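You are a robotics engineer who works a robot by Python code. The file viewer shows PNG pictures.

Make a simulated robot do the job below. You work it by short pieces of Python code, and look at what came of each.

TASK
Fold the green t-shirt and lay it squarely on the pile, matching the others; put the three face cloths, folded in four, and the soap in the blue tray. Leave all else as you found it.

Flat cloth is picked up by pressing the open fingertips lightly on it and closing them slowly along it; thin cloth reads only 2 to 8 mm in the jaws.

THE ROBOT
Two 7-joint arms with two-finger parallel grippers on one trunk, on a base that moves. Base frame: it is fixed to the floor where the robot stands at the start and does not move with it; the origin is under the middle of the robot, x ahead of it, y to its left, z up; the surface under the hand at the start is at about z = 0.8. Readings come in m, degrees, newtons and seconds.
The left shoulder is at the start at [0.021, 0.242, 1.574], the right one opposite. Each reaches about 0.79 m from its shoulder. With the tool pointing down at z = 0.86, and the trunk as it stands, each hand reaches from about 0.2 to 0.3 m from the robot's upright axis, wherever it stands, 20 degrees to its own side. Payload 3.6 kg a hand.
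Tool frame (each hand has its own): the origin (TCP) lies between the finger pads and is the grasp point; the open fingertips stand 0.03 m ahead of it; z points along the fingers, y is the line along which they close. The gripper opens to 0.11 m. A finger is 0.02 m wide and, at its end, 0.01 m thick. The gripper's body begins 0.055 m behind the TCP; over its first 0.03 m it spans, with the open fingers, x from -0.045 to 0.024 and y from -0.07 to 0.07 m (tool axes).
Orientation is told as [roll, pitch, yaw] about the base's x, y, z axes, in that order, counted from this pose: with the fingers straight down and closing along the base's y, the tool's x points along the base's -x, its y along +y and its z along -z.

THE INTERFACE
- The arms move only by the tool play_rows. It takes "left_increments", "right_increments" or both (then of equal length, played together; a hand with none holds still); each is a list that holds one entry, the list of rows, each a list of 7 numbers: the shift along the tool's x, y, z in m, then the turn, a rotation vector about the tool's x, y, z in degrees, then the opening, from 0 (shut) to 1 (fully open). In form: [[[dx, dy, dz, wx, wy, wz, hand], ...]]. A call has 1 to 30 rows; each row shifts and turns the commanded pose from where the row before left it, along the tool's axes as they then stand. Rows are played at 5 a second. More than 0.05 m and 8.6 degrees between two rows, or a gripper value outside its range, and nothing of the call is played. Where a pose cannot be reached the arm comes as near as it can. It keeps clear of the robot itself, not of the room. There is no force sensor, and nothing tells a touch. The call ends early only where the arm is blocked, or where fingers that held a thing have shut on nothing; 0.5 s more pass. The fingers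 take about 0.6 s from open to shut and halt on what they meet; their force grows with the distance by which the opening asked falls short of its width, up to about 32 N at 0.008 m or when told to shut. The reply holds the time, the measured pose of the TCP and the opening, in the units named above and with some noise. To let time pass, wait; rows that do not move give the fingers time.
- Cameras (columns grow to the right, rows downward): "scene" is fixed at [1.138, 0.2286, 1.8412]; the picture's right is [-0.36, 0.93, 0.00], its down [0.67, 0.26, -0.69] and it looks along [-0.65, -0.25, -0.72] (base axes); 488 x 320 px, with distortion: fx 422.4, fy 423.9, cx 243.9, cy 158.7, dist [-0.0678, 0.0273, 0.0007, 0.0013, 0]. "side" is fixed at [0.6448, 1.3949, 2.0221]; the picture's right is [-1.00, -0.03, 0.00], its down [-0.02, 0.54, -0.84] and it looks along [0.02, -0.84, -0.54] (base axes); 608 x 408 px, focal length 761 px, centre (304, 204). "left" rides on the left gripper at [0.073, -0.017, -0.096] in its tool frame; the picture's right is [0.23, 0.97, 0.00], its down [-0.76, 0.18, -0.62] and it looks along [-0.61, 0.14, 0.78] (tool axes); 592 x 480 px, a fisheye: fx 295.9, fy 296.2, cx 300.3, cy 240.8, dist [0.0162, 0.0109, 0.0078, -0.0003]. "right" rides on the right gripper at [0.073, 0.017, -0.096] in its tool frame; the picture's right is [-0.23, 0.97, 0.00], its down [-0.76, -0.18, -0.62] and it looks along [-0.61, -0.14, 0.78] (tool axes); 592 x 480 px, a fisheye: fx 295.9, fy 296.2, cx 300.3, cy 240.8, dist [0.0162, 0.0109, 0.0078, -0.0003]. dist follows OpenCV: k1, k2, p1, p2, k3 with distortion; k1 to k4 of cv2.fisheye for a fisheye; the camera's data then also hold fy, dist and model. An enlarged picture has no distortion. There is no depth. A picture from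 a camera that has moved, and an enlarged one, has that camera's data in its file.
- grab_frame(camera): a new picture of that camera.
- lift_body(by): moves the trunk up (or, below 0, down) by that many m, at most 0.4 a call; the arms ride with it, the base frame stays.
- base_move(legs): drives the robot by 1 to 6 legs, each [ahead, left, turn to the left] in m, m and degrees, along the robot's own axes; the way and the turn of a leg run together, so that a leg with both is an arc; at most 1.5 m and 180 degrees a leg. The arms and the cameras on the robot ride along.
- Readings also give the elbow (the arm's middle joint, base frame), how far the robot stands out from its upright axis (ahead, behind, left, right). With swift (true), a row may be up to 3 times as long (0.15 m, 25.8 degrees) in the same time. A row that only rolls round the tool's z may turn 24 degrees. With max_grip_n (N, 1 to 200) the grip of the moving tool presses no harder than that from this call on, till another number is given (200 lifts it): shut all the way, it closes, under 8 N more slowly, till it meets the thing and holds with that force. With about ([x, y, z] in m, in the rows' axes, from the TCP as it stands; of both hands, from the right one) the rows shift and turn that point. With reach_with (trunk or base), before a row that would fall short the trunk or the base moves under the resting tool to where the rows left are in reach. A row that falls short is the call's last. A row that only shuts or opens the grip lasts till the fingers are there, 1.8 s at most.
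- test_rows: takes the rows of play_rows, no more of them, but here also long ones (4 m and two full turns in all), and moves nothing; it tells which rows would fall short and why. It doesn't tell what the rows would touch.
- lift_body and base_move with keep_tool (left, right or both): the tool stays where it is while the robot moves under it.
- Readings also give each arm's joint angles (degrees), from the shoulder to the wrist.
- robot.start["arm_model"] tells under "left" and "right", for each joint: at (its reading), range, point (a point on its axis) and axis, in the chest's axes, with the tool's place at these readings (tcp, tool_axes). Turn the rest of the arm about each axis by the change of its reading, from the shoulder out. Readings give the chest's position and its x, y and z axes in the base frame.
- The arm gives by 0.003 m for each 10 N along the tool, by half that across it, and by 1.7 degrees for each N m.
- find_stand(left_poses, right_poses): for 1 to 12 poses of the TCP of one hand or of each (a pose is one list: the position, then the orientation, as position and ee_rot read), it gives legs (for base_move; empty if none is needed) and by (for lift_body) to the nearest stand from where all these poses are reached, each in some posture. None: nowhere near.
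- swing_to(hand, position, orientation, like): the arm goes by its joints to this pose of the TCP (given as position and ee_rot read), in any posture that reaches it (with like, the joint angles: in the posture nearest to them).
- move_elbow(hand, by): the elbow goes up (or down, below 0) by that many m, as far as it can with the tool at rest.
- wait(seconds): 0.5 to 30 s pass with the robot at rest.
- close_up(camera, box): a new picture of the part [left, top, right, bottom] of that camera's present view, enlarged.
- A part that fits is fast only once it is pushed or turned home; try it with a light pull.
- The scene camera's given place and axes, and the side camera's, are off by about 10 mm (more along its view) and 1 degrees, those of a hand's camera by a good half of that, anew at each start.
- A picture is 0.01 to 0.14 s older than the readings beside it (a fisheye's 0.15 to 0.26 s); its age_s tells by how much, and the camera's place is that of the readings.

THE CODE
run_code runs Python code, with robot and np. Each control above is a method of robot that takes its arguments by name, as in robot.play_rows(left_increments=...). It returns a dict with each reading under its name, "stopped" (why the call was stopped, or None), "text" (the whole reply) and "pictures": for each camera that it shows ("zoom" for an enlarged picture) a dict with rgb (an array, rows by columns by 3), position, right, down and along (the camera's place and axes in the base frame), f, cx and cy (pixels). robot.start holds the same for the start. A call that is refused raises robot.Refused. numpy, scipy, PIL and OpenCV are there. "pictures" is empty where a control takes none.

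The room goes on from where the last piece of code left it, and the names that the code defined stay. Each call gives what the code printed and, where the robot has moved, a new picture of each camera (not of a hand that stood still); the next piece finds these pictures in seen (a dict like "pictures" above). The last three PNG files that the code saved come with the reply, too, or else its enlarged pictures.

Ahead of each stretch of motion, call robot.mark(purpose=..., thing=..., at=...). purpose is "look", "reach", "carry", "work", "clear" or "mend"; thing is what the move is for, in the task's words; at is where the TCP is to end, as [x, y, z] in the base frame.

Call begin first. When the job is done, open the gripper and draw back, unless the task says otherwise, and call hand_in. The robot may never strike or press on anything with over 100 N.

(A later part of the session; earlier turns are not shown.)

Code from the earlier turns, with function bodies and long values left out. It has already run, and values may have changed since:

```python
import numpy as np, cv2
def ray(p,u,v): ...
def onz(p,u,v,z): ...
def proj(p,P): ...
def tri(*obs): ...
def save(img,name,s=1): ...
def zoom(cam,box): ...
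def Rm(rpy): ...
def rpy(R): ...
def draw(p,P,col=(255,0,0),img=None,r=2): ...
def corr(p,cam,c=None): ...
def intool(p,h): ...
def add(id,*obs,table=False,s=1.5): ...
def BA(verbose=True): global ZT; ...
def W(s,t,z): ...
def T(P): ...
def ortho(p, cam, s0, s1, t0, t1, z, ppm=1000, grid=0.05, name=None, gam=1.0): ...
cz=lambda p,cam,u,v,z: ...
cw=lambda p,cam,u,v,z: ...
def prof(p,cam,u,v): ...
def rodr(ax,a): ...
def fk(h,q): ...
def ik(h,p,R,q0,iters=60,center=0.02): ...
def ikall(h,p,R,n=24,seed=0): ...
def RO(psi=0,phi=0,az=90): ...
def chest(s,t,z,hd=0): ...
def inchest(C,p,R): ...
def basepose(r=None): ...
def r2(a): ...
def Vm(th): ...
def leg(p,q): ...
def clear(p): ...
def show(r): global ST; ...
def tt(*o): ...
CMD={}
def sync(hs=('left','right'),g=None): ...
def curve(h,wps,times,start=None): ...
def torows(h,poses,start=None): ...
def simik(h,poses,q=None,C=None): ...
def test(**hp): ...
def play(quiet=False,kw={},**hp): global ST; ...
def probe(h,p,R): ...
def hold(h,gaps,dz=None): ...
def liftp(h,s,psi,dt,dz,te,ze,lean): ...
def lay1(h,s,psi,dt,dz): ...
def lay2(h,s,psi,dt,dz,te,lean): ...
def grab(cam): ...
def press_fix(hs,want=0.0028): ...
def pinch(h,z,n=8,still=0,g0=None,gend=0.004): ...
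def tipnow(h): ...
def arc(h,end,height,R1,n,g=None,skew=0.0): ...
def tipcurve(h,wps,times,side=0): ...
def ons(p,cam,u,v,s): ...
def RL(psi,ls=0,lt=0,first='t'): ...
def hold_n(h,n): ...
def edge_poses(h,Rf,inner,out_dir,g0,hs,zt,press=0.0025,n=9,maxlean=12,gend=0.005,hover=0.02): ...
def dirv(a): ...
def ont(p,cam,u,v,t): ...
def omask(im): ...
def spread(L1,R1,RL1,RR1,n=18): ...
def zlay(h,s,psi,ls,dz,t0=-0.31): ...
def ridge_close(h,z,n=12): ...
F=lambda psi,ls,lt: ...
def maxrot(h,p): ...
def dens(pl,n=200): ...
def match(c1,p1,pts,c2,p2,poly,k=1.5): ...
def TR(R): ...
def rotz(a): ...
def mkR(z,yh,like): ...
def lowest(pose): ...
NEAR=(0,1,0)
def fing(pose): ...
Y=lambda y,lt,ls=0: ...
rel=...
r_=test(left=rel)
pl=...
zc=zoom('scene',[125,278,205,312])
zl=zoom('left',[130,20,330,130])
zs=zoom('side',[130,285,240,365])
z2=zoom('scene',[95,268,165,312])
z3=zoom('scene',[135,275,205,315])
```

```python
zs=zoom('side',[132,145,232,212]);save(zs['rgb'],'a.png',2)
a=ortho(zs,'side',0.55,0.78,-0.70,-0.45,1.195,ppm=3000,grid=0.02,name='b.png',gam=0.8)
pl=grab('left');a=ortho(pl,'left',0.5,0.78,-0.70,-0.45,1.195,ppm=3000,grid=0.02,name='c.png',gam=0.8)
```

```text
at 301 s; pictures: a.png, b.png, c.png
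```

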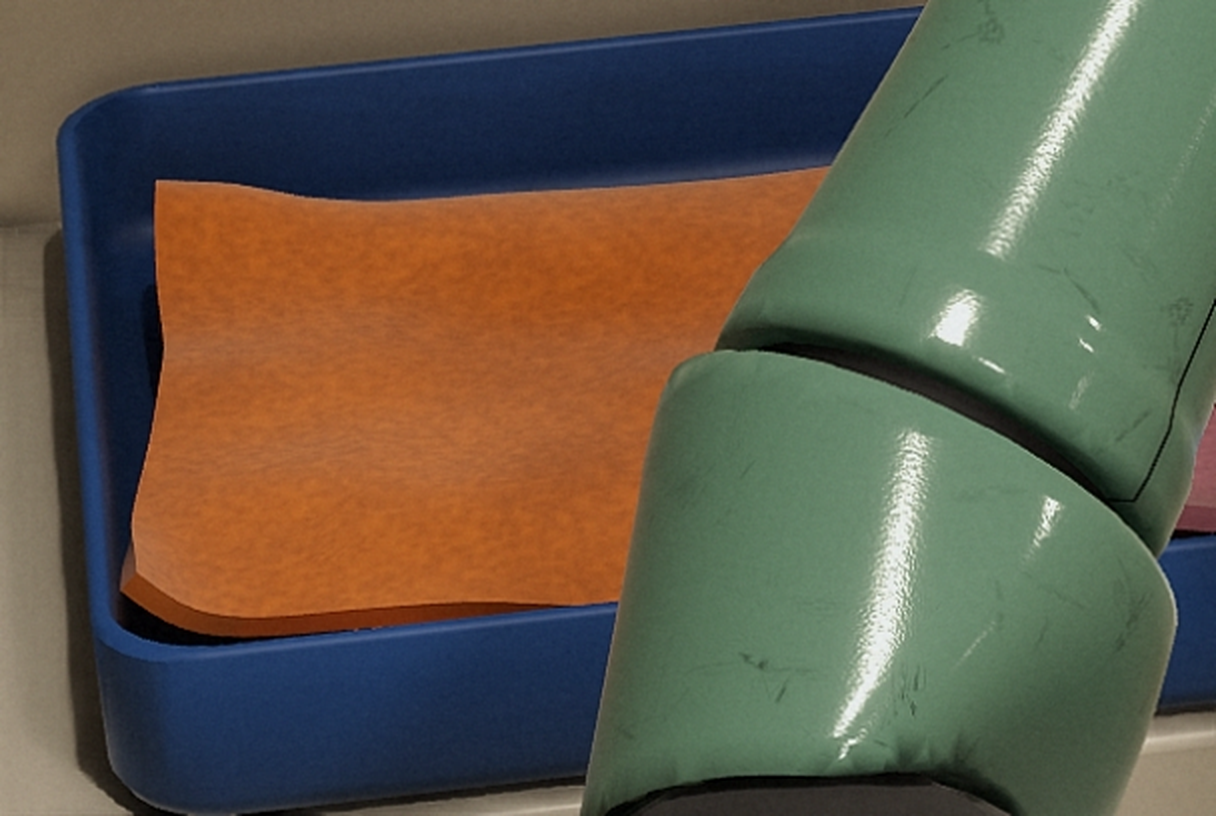

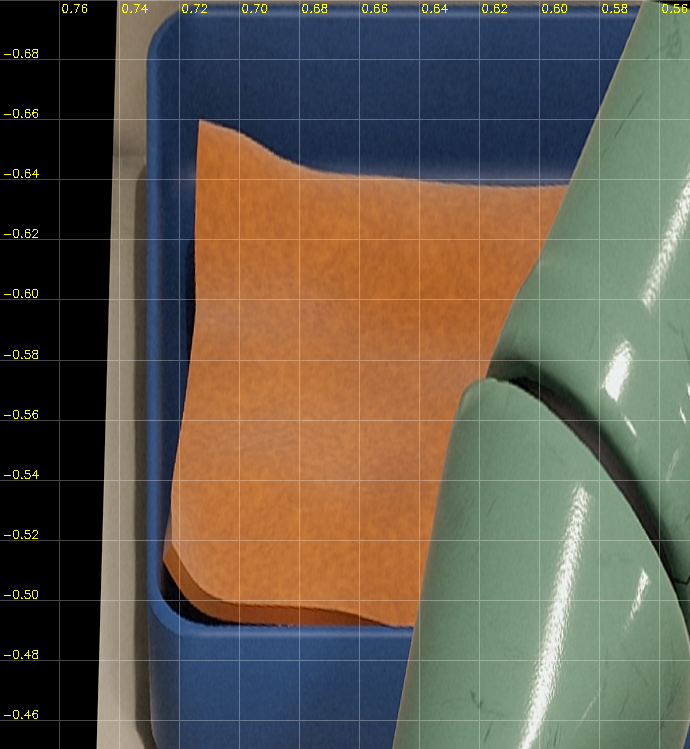

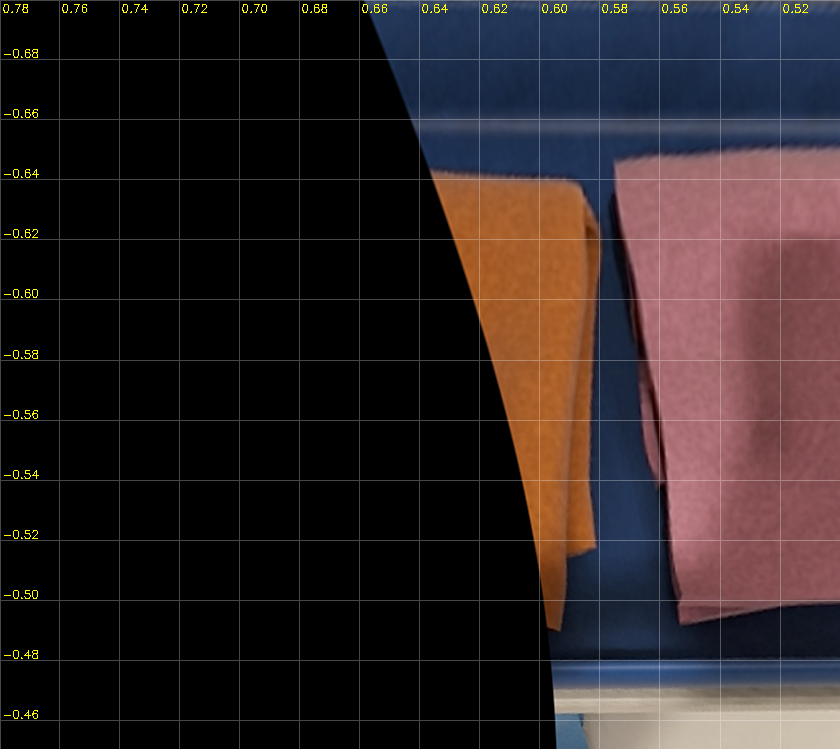

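```python
Rp=Y(2,32)
def heel(s,t,z,R):  # tip centre for the closed fingers' lowest edge at (s,t,z)
    Rt=TR(R);y=Rt[:,1]*np.sign(Rt[1,1]);return tuple(np.array([s,t,z])-0.01*y)
dn=tipcurve('left',[(heel(0.489,-0.512,1.215,Rp),Rp,0.0),(heel(0.488,-0.510,1.19,Rp),None,None),(heel(0.488,-0.510,1.1785,Rp),None,None)],[6,9,12])
push=tipcurve('left',[(heel(0.488,-0.545,1.1785,Rp),Rp,0.0)],[8])
print(maxrot('left',dn));r_=test(left=dn+[push[-1]])
if 'every row' in r_['text']:
    robot.mark(purpose='mend',thing='pink face cloth',at=dn[-1][0].tolist())
    r=play(left=dn)
    zc=zoom('scene',[95,230,225,315]);save(zc['rgb'],'b.png',1.5)
    pl=grab('left');save((255*(pl['rgb']/255.)**0.7).astype(np.uint8),'c.png',1.5)
```

```text
(np.float64(0.0178), np.float64(2.0))
every row is in reach
t 303.8 stopped None base [  0.316   0.182 -90.15 ] chest z 1.1929
  left [ 0.4886 -0.5019  1.2137] rot [32.5, -0.1, -163.8] gap 0.0 q [109.6, 21.2, -72.8, 61.6, 102.3, -108.5, -15.4] elb [ 0.64 -0.19  1.26]
  right [ 0.0939 -0.3002  0.966 ] rot [0.1, -44.8, 14.2] gap 0.0502 q [68.8, 59.7, -66.9, 98.4, 136.4, -77.4, -41.8] elb [-0.18 -0.05  1.11]
  err left [0.9 0.7 4.5] mm [-0.5  0.1  0.1] gap 0.0
at 304 s; pictures: scene, left, side, b.png, c.png
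```

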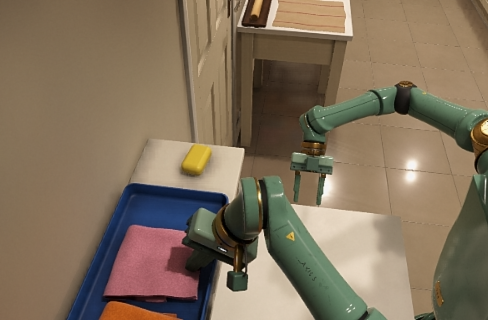

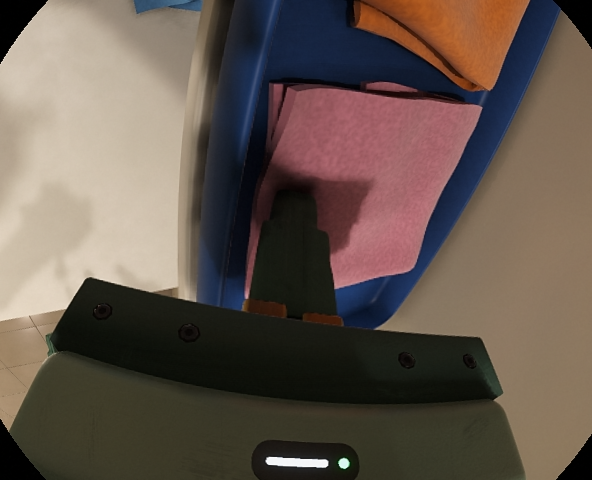

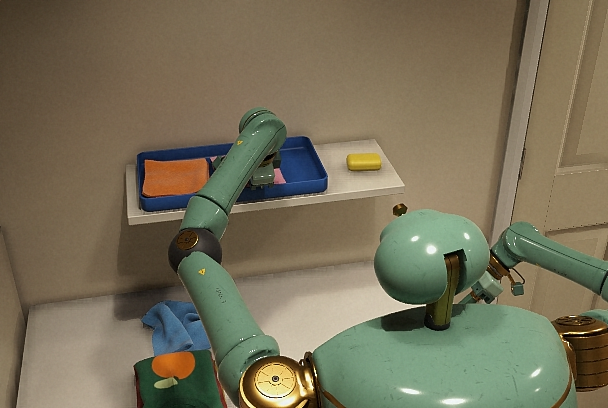

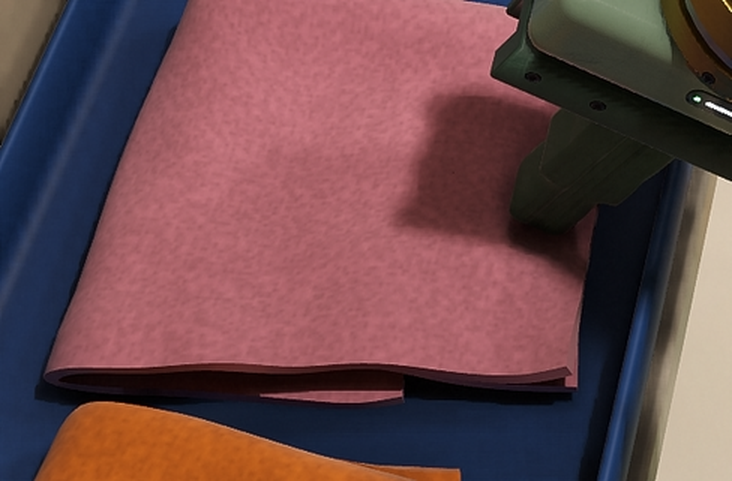

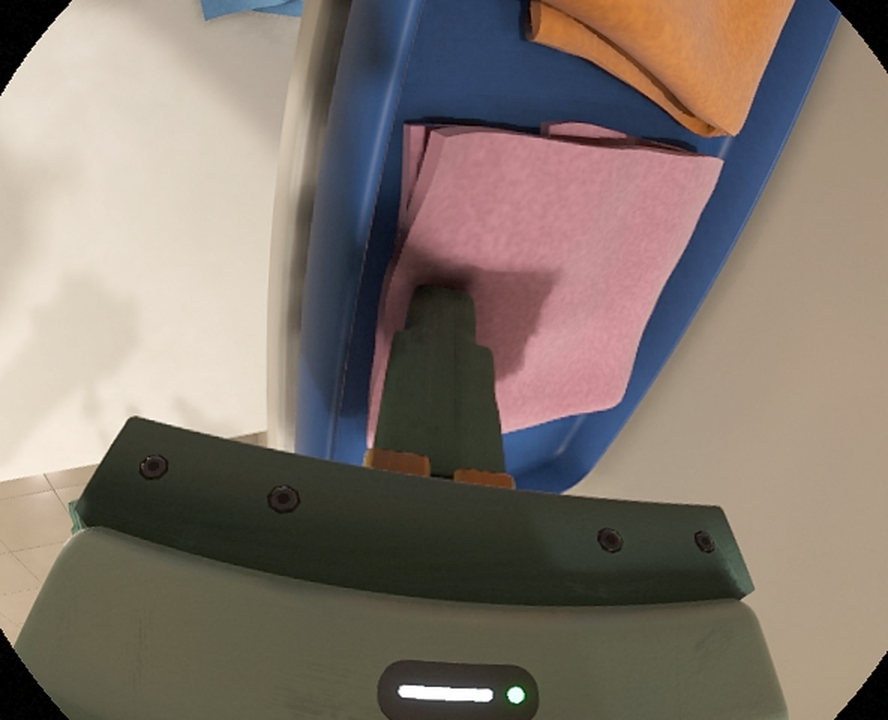

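```python
push=tipcurve('left',[(heel(0.488,-0.512,1.1812,Rp),Rp,0.0),(heel(0.488,-0.533,1.1812,Rp),Rp,0.0)],[2,7])
robot.mark(purpose='mend',thing='pink face cloth',at=push[-1][0].tolist())
r=play(left=push)
zc=zoom('scene',[95,230,225,315]);save(zc['rgb'],'b.png',1.5)
pl=grab('left');save((255*(pl['rgb']/255.)**0.7).astype(np.uint8),'c.png',1.5)
```

```text
t 305.7 stopped None base [  0.316   0.182 -90.15 ] chest z 1.1927
  left [ 0.489  -0.5251  1.2146] rot [32.1, -0.2, -163.8] gap 0.0 q [110.0, 16.2, -71.7, 50.2, 99.7, -105.7, -22.8] elb [ 0.61 -0.19  1.26]
  right [ 0.094  -0.3003  0.9659] rot [0.1, -44.8, 14.2] gap 0.0502 q [68.8, 59.7, -66.9, 98.5, 136.4, -77.4, -41.8] elb [-0.18 -0.05  1.11]
  err left [1.2 0.5 2.7] mm [-0.1  0.2  0.1] gap 0.0
at 306 s; pictures: scene, left, side, b.png, c.png
```

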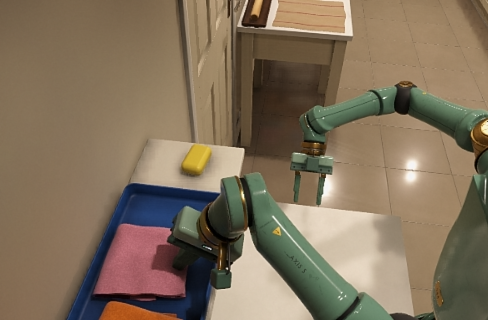

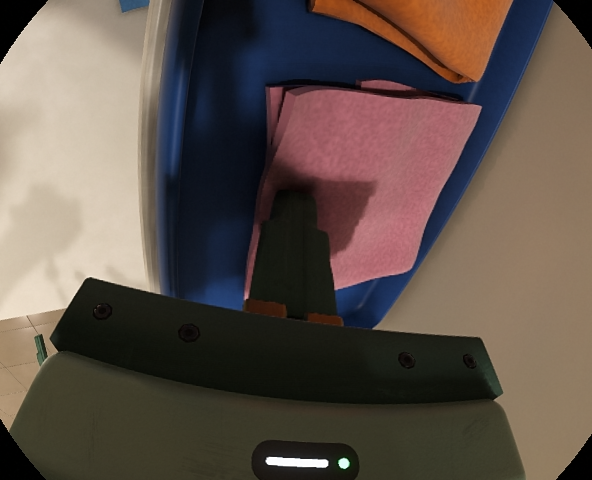

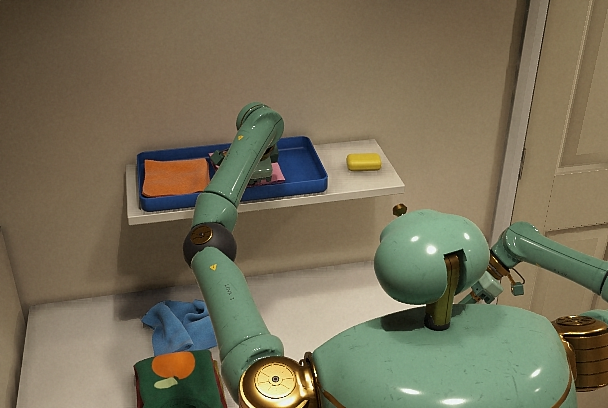

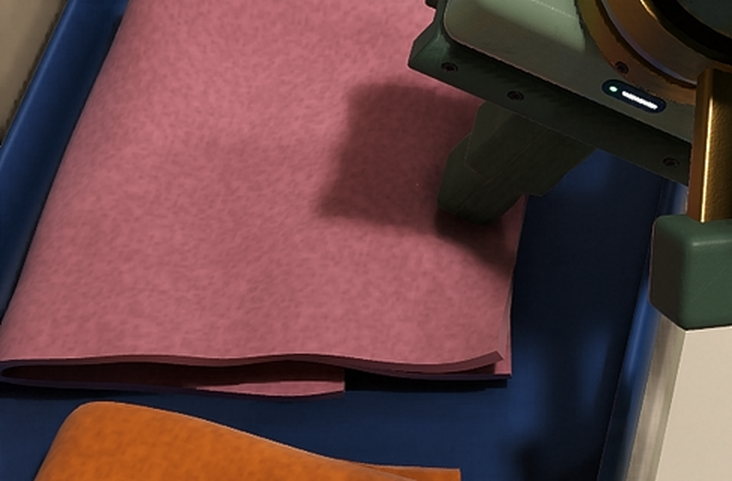

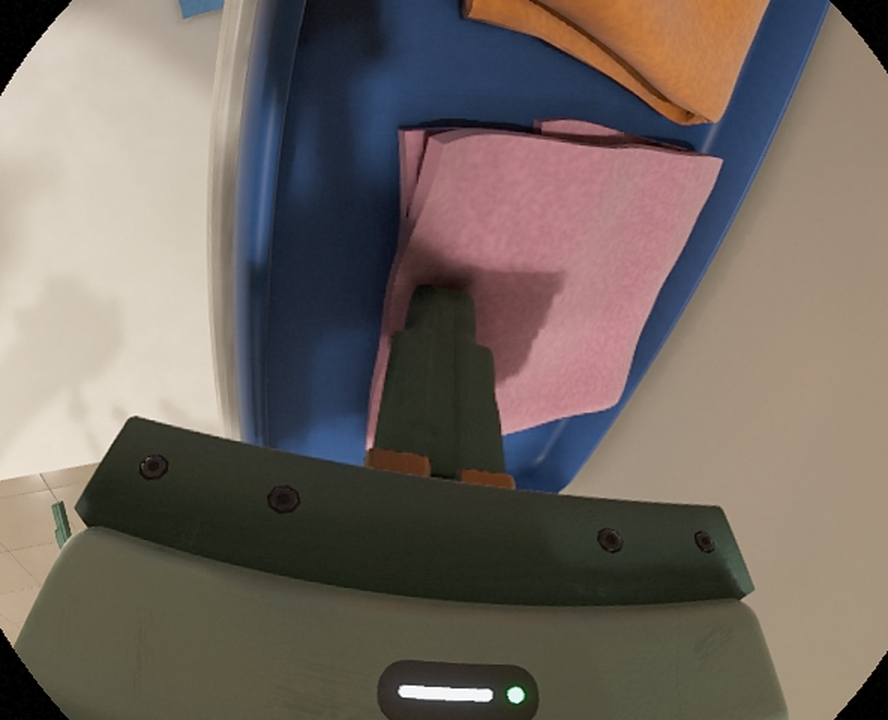

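```python
print([(j['range']) for j in robot.start['arm_model']['left']['joints']] if 'joints' in robot.start['arm_model']['left'] else robot.start['arm_model']['left'])
a=ortho(pl,'left',0.38,0.66,-0.70,-0.45,1.186,ppm=3000,grid=0.02,name='a.png',gam=0.7)
def heel0(s,t,z,R):
    Rt=TR(R);x=Rt[:,0]*np.sign(Rt[1,0]);return tuple(np.array([s,t,z])-0.01*x)
Q=lambda lt,psi=2:RL(0,0,lt) if psi==0 else rotz(psi)@RL(0,0,lt)
mid=RL(-45,0,30,'s')
dn=tipcurve('left',[((0.488,-0.538,1.212),RL(-75,0,32,'s'),0.01),((0.488,-0.54,1.222),mid,0.03),(heel0(0.488,-0.536,1.205,Q(29)),Q(29),0.05),(heel0(0.488,-0.536,1.1812,Q(29)),None,None)],[3,7,13,17])
fw=tipcurve('left',[(heel0(0.488,-0.58,1.195,Q(38)),Q(38),0)],[6])
print(maxrot('left',dn),[lowest(q) for q in dn[::4]]);test(left=dn+[fw[-1]]);simik('left',dn+[fw[-1]])
```

```text
{'at': [65.72, 39.87, -66.62, 102.68, 116.78, -125.16, 101.22], 'range': [[-66.0, 170.0], [-23.0, 147.0], [-147.0, 147.0], [2.0, 144.0], [-164.0, 164.0], [-164.0, 164.0], [-172.0, 172.0]], 'point': [[0.0194, 0.1735, 0.0003], [0.0194, 0.2416, 0.0003], [0.0849, 0.3016, -0.0292], [0.2581, 0.421, -0.0946], [0.3312, 0.3585, -0.0856], [0.4348, 0.1963, -0.0492], [0.4353, 0.1963, -0.1042]], 'axis': [[0.0, -1.0, -0.0001], [0.4109, -0.0001, 0.9117], [-0.6997, -0.6411, 0.3153], [-0.1452, -0.3045, -0.9414], [-0.5288, 0.8281, -0.1863], [-0.8543, 0.1691, 0.4916], [-0.0103, -0.0011, 0.9999]], 'slides': [False, False, False, False, False, False, False], 'tcp': [0.4367, 0.1965, -0.2392], 'tool_axes': [[-1.0, 0.0012, -0.0103], [0.0012, 1.0, 0.0011], [0.0103, 0.0011, -0.9999]]}
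(np.float64(0.0115), np.float64(7.79)) [(np.float64(1.226), array([ 0.559, -0.467,  1.296])), (np.float64(1.254), array([ 0.551, -0.442,  1.308])), (np.float64(1.266), array([ 0.523, -0.424,  1.298])), (np.float64(1.273), array([ 0.484, -0.42 ,  1.285])), (np.float64(1.249), array([ 0.484, -0.42 ,  1.261]))]
every row is in reach
    left 2 [ 0.488 -0.522  1.237] [ 112.   15.  -70.   47.  101. -108.  -11.] err 0.000 0.0 elb [ 0.61 -0.19  1.27] wr [ 0.49 -0.42  1.4 ]
    left 5 [ 0.488 -0.524  1.247] [ 114.   12.  -70.   40.  103. -109.    9.] err 0.000 0.0 elb [ 0.59 -0.19  1.28] wr [ 0.49 -0.43  1.41]
    left 8 [ 0.488 -0.527  1.246] [ 114.   10.  -69.   36.  102. -109.   30.] err 0.000 0.0 elb [ 0.58 -0.19  1.29] wr [ 0.49 -0.43  1.41]
    left 11 [ 0.488 -0.53   1.239] [ 114.    9.  -69.   34.  101. -109.   52.] err 0.000 0.0 elb [ 0.57 -0.19  1.28] wr [ 0.48 -0.44  1.4 ]
    left 14 [ 0.488 -0.53   1.223] [ 111.   10.  -69.   38.  100. -109.   62.] err 0.000 0.0 elb [ 0.58 -0.19  1.27] wr [ 0.48 -0.44  1.39]
    left 17 [ 0.488 -0.569  1.225] [111.   6. -68.  29.  88. -93.  51.] err 0.000 0.0 elb [ 0.56 -0.19  1.27] wr [ 0.48 -0.45  1.37]
at 306 s; pictures: scene, side, a.png
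```

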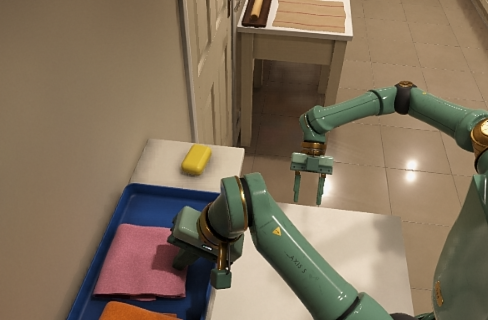

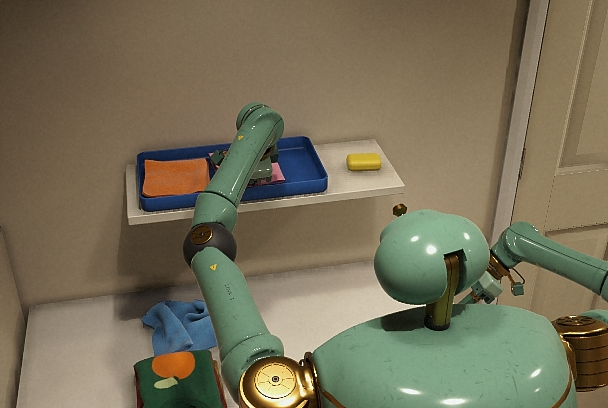

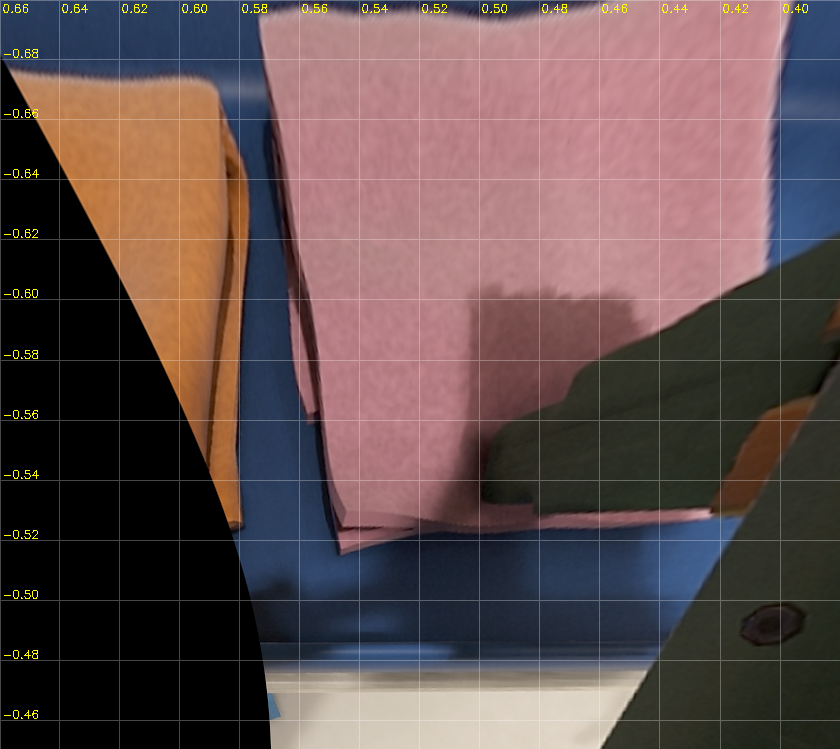

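```python
dn=tipcurve('left',[((0.488,-0.538,1.210),RL(-75,0,32,'s'),0.01),((0.487,-0.54,1.218),RL(-45,0,32,'s'),0.03),(heel0(0.486,-0.537,1.203,Q(31)),Q(31),0.052),(heel0(0.486,-0.537,1.1812,Q(31)),None,None)],[3,7,13,17])
r_=test(left=dn)
if 'every row' in r_['text']:
    robot.mark(purpose='mend',thing='pink face cloth',at=dn[-1][0].tolist())
    r=play(left=dn)
    zc=zoom('scene',[80,230,225,320]);save(zc['rgb'],'b.png',1.5)
    pl=grab('left');save((255*(pl['rgb']/255.)**0.7).astype(np.uint8),'c.png',2)
```

```text
every row is in reach
t 309.4 stopped None base [  0.316   0.182 -90.15 ] chest z 1.1929
  left [ 0.4867 -0.53    1.2165] rot [0.3, -31.2, -73.9] gap 0.0526 q [112.5, 14.0, -76.6, 44.9, 103.0, -103.2, 64.1] elb [ 0.6  -0.19  1.27]
  right [ 0.094  -0.3002  0.9659] rot [0.1, -44.8, 14.2] gap 0.0502 q [68.8, 59.7, -66.9, 98.4, 136.4, -77.3, -41.8] elb [-0.18 -0.05  1.11]
  err left [1.  0.2 4.4] mm [-0.2 -0.3  0.1] gap 0.0526
at 309 s; pictures: scene, left, side, b.png, c.png
```

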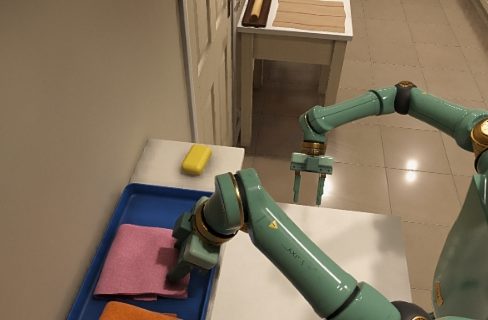

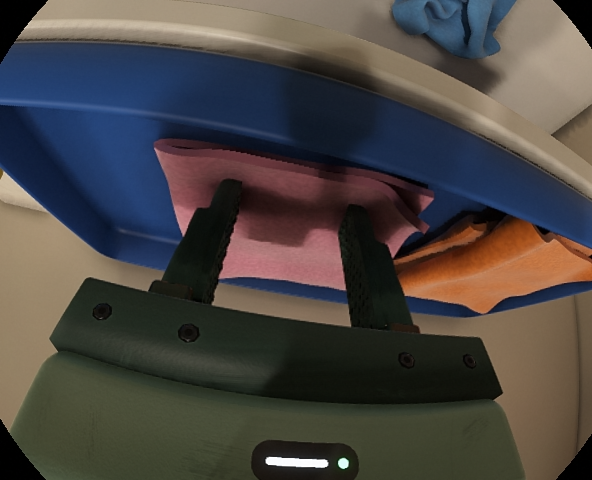

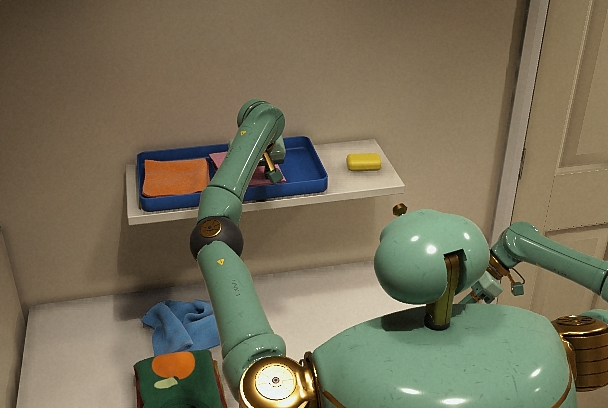

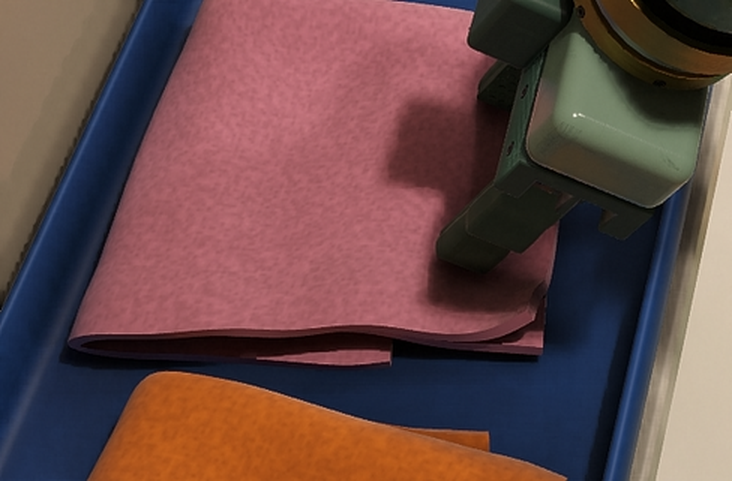

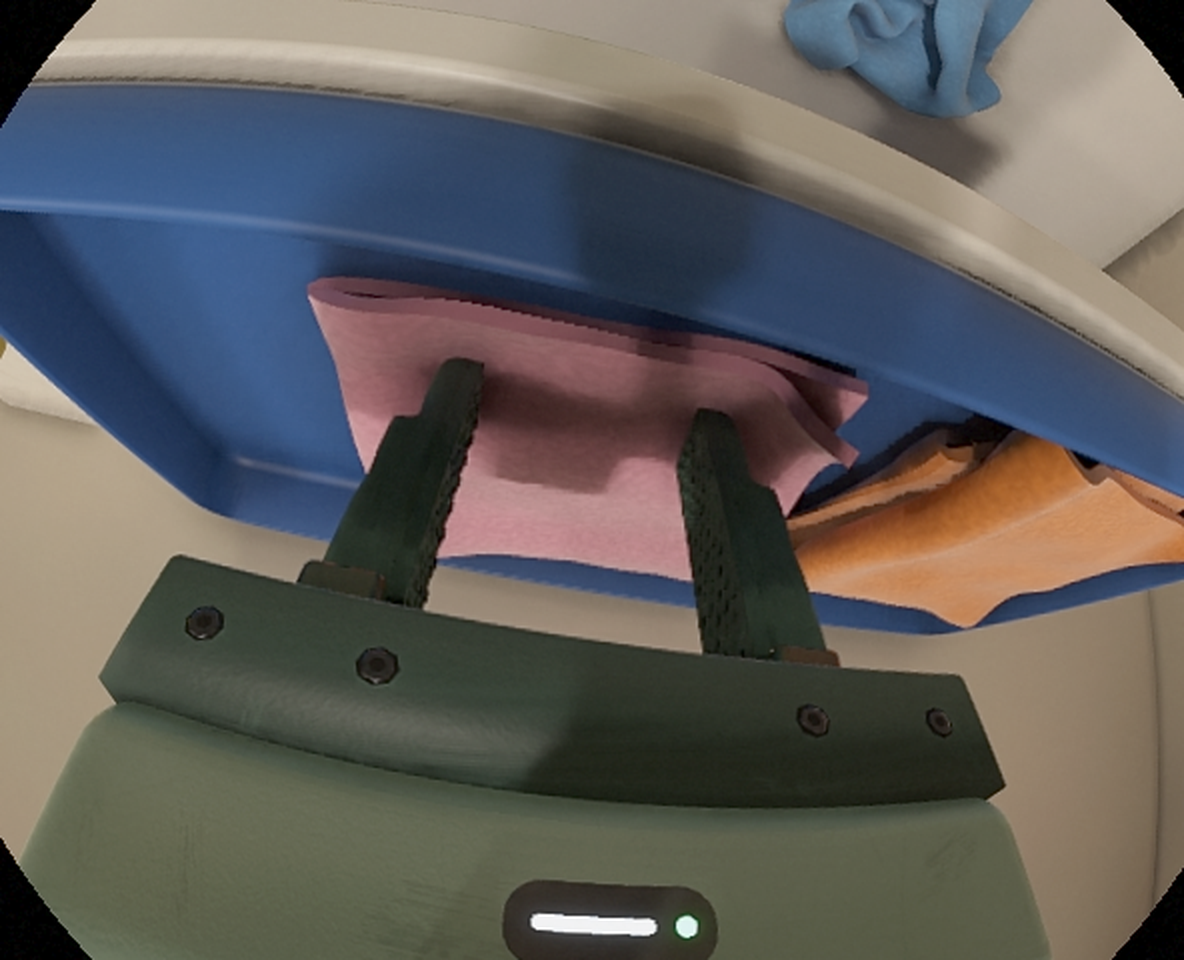

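```python
cl=ridge_close('left',CMD['left'][0][2]+0.0012,n=9)
robot.mark(purpose='mend',thing='pink face cloth',at=cl[-1][0].tolist())
r=play(left=cl)
zc=zoom('scene',[80,230,225,320]);save(zc['rgb'],'b.png',1.5)
pl=grab('left');save((255*(pl['rgb']/255.)**0.7).astype(np.uint8),'c.png',2)
```

```text
t 313.0 stopped None base [  0.316   0.182 -90.15 ] chest z 1.1929
  left [ 0.4862 -0.5296  1.218 ] rot [-0.1, -31.3, -73.7] gap 0.0115 q [112.5, 13.9, -76.3, 44.7, 103.0, -103.3, 64.2] elb [ 0.6  -0.19  1.27]
  right [ 0.094  -0.3     0.9661] rot [0.1, -44.8, 14.2] gap 0.0502 q [68.8, 59.7, -66.9, 98.4, 136.4, -77.4, -41.8] elb [-0.18 -0.05  1.11]
  err left [0.4 0.9 4.6] mm [-0.3  0.1  0.1] gap 0.0115
at 313 s; pictures: scene, left, side, b.png, c.png
```

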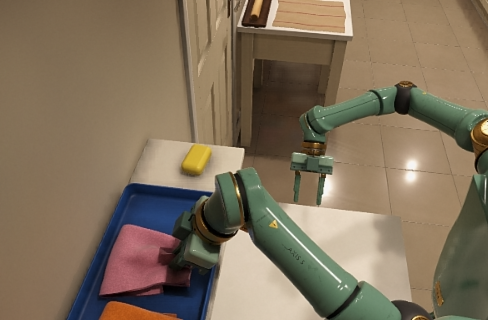

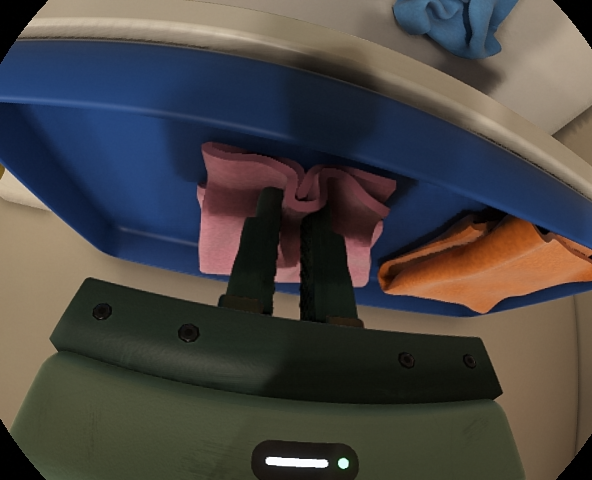

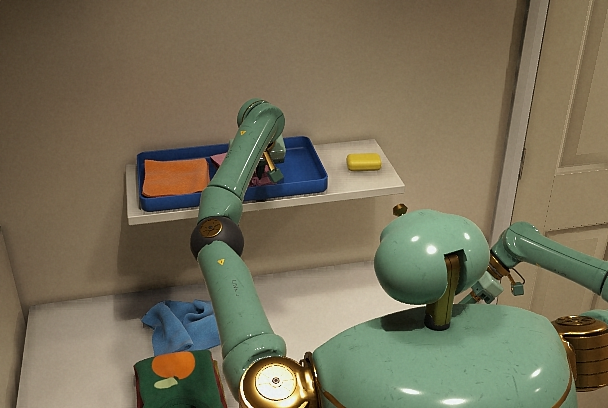

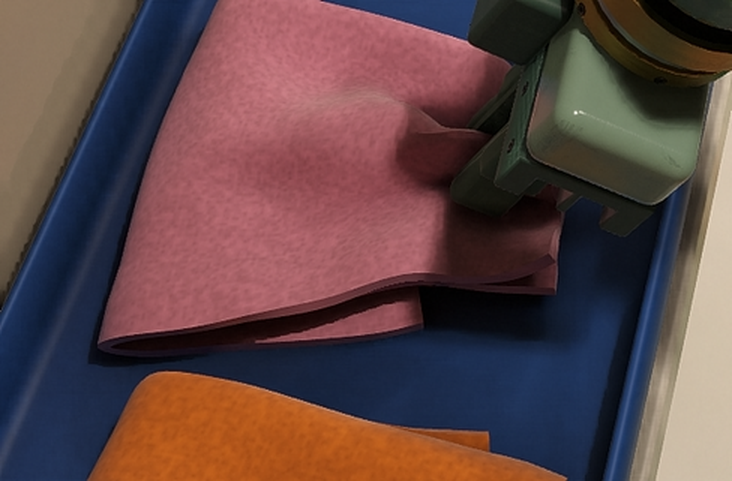

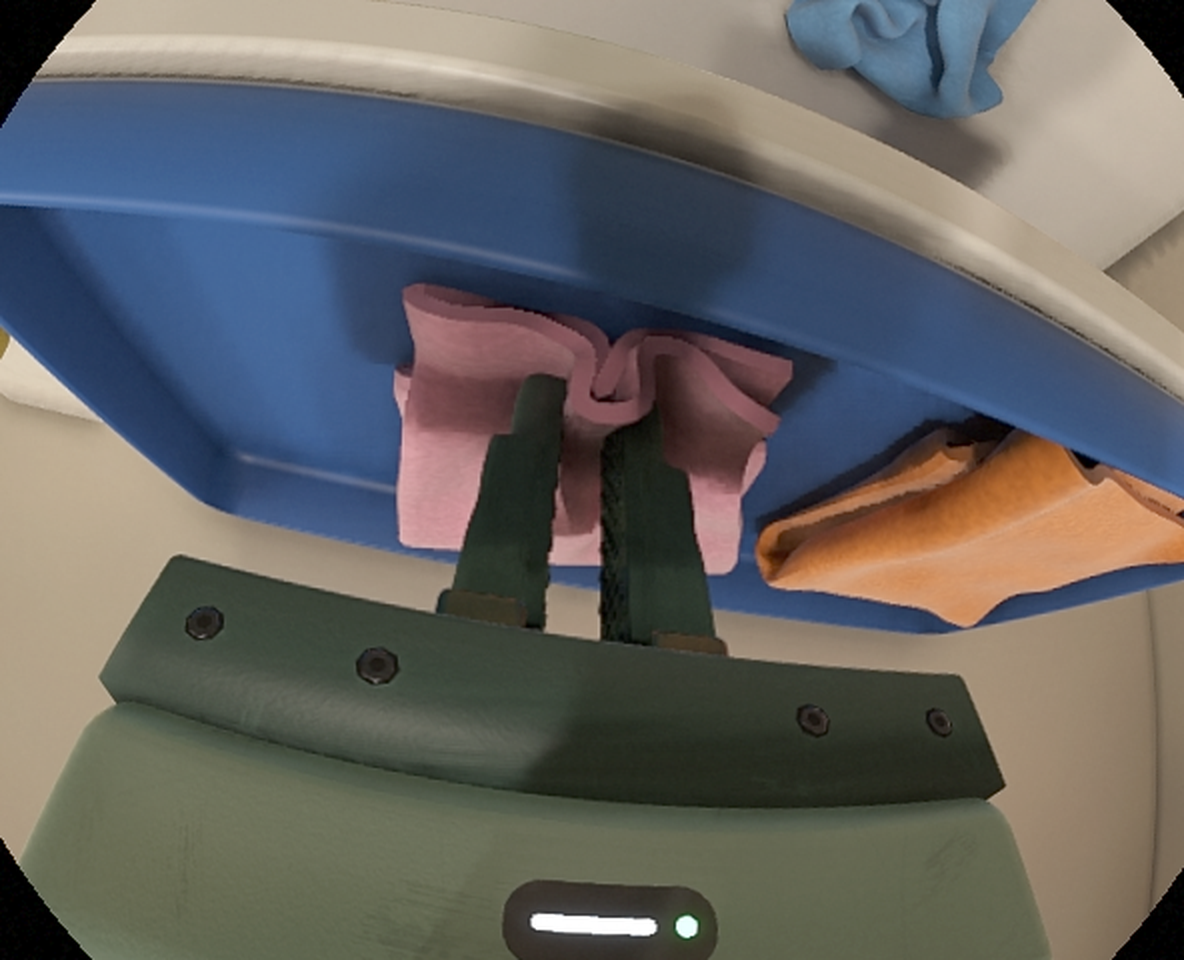

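```python
fw=tipcurve('left',[(heel0(0.486,-0.535,1.212,Q(33)),Q(33),0),(heel0(0.486,-0.555,1.222,Q(39)),Q(39),0),(heel0(0.486,-0.582,1.214,Q(44)),Q(44),0)],[4,8,13])
r_=test(left=fw)
if 'every row' in r_['text']:
    robot.mark(purpose='mend',thing='pink face cloth',at=fw[-1][0].tolist())
    r=play(left=fw)
    zc=zoom('scene',[80,230,225,320]);save(zc['rgb'],'b.png',1.5)
    pl=grab('left');save((255*(pl['rgb']/255.)**0.7).astype(np.uint8),'c.png',2)
```

```text
every row is in reach
t 316.1 stopped None base [  0.316   0.182 -90.15 ] chest z 1.1929
  left [ 0.4871 -0.5688  1.2425] rot [-0.3, -43.7, -73.5] gap 0.011 q [113.6, 12.5, -79.0, 41.1, 92.0, -86.9, 57.2] elb [ 0.59 -0.19  1.28]
  right [ 0.0941 -0.3007  0.9658] rot [0.2, -44.7, 14.2] gap 0.0502 q [70.3, 60.0, -68.9, 98.4, 136.9, -76.4, -42.5] elb [-0.18 -0.05  1.11]
  err left [ 1.6 -0.5 -0. ] mm [0.3 0.2 0.1] gap 0.011
at 316 s; pictures: scene, left, side, b.png, c.png
```

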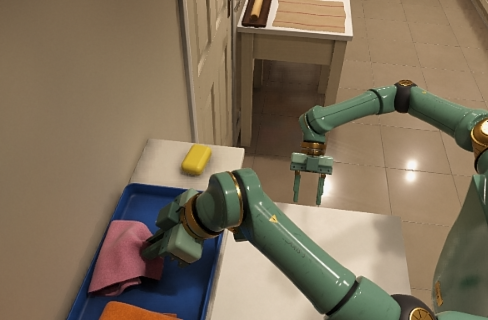

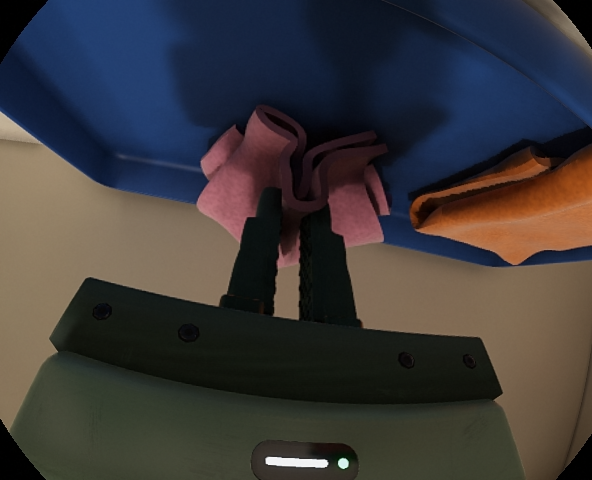

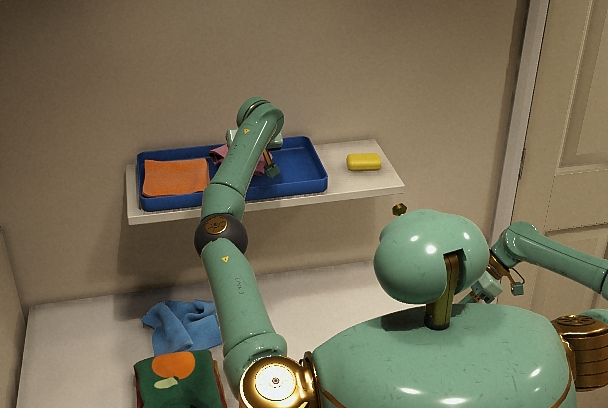

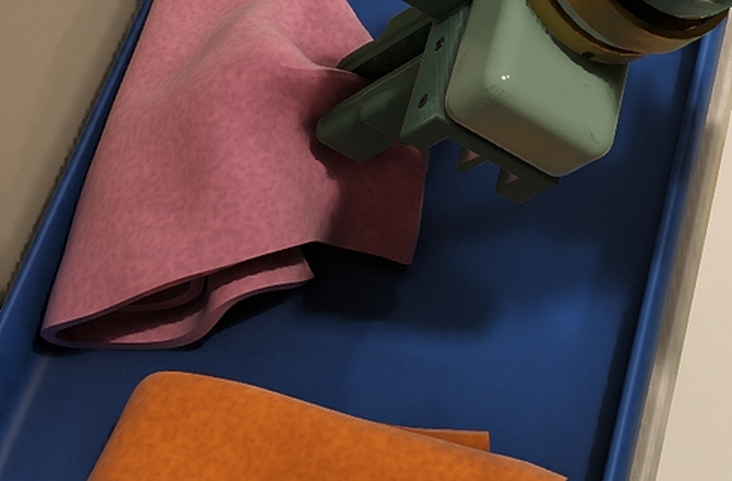

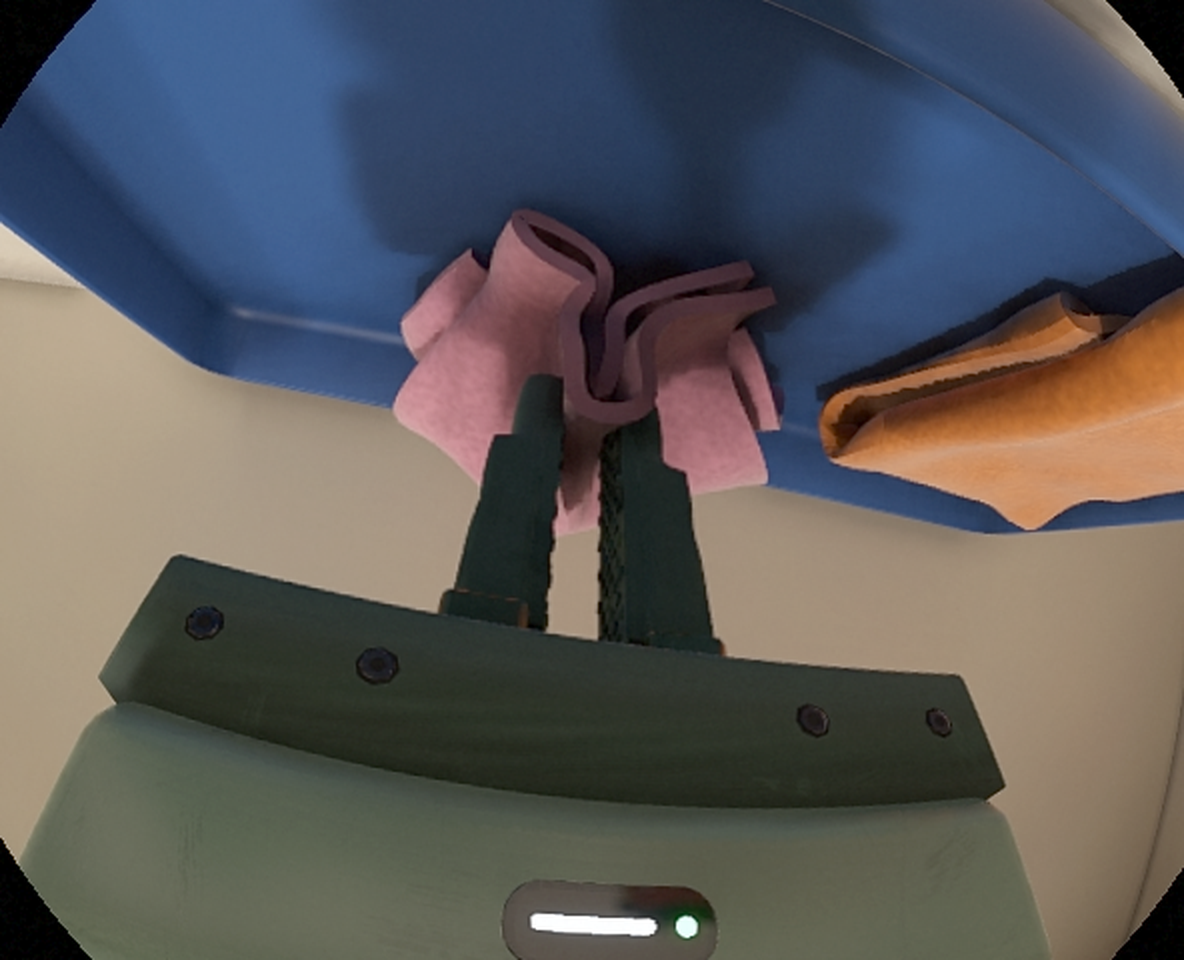

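```python
G=lambda psi,lt,ls=0:RL(psi,ls,lt,'s')
out=tipcurve('left',[((0.486,-0.555,1.275),G(2,44),0),((0.486,-0.465,1.37),G(-2,43),0),((0.482,-0.37,1.395),G(-20,36),0),((0.45,-0.305,1.32),G(-48,24),0),((0.35,-0.275,1.18),G(-78,10),0),((0.285,-0.27,1.105),G(-90,3,-8),0)],[4,10,15,20,26,30])
print(maxrot('left',out));test(left=out);simik('left',out)
```

```text
(np.float64(0.0331), np.float64(6.08))
every row is in reach
    left 2 [ 0.486 -0.546  1.28 ] [116.  15. -75.  47.  94. -94.  62.] err 0.000 0.0 elb [ 0.61 -0.18  1.29] wr [ 0.48 -0.41  1.42]
    left 5 [ 0.486 -0.509  1.331] [ 120.   17.  -72.   52.  100. -104.   66.] err 0.000 0.0 elb [ 0.62 -0.17  1.31] wr [ 0.49 -0.38  1.47]
    left 8 [ 0.486 -0.461  1.382] [ 126.   19.  -70.   58.  108. -115.   73.] err 0.000 0.0 elb [ 0.63 -0.16  1.34] wr [ 0.49 -0.33  1.52]
    left 11 [ 0.485 -0.407  1.407] [ 132.   22.  -72.   64.  122. -126.   75.] err 0.000 0.0 elb [ 0.65 -0.14  1.36] wr [ 0.49 -0.28  1.55]
    left 14 [ 0.482 -0.352  1.419] [ 139.   25.  -78.   71.  138. -132.   75.] err 0.000 0.0 elb [ 0.66 -0.11  1.39] wr [ 0.48 -0.24  1.57]
    left 17 [ 0.468 -0.311  1.386] [ 142.   28.  -84.   80.  150. -133.   67.] err 0.000 0.0 elb [ 0.68 -0.1   1.39] wr [ 0.47 -0.22  1.55]
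    left 20 [ 0.439 -0.287  1.328] [ 140.   29.  -86.   90.  154. -128.   57.] err 0.000 0.0 elb [ 0.68 -0.11  1.38] wr [ 0.44 -0.22  1.5 ]
    left 23 [ 0.387 -0.274  1.256] [ 132.   24.  -87.   95.  151. -122.   48.] err 0.000 0.0 elb [ 0.65 -0.14  1.36] wr [ 0.39 -0.23  1.44]
    left 26 [ 0.33  -0.269  1.186] [ 125.   14.  -89.   92.  148. -119.   39.] err 0.000 0.0 elb [ 0.6  -0.17  1.33] wr [ 0.32 -0.24  1.37]
    left 29 [ 0.281 -0.268  1.135] [ 120.    1.  -93.   81.  150. -122.   32.] err 0.000 0.0 elb [ 0.53 -0.18  1.31] wr [ 0.25 -0.26  1.32]
at 316 s; pictures: scene, side
```

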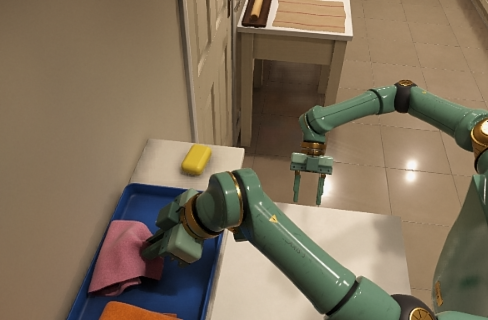

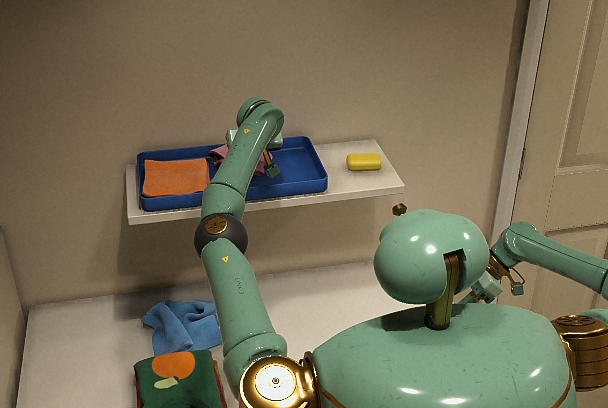

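```python
robot.mark(purpose='mend',thing='pink face cloth',at=out[-1][0].tolist())
r=play(left=out)
zc=zoom('scene',[240,180,400,320]);save(zc['rgb'],'a.png',1.5)
zs=zoom('side',[290,220,430,350]);save(zs['rgb'],'b.png',1.5)
pr=grab('right');save(pr['rgb'],'c.png',1.5)
```

```text
t 322.5 stopped None base [  0.316   0.182 -90.15 ] chest z 1.1945
  left [ 0.2814 -0.2688  1.1353] rot [2.7, 8.0, -165.3] gap 0.0106 q [111.1, 1.1, -81.6, 81.2, 150.3, -137.9, 44.3] elb [ 0.53 -0.19  1.27]
  right [ 0.0941 -0.3007  0.9658] rot [0.1, -44.7, 14.2] gap 0.0502 q [70.1, 59.8, -69.0, 98.2, 136.8, -76.3, -42.7] elb [-0.18 -0.05  1.12]
  err left [ 0.6 -0.3  0.6] mm [ 0.3 -0.   0.2] gap 0.0106
at 323 s; pictures: scene, left, side, a.png, b.png, c.png
```

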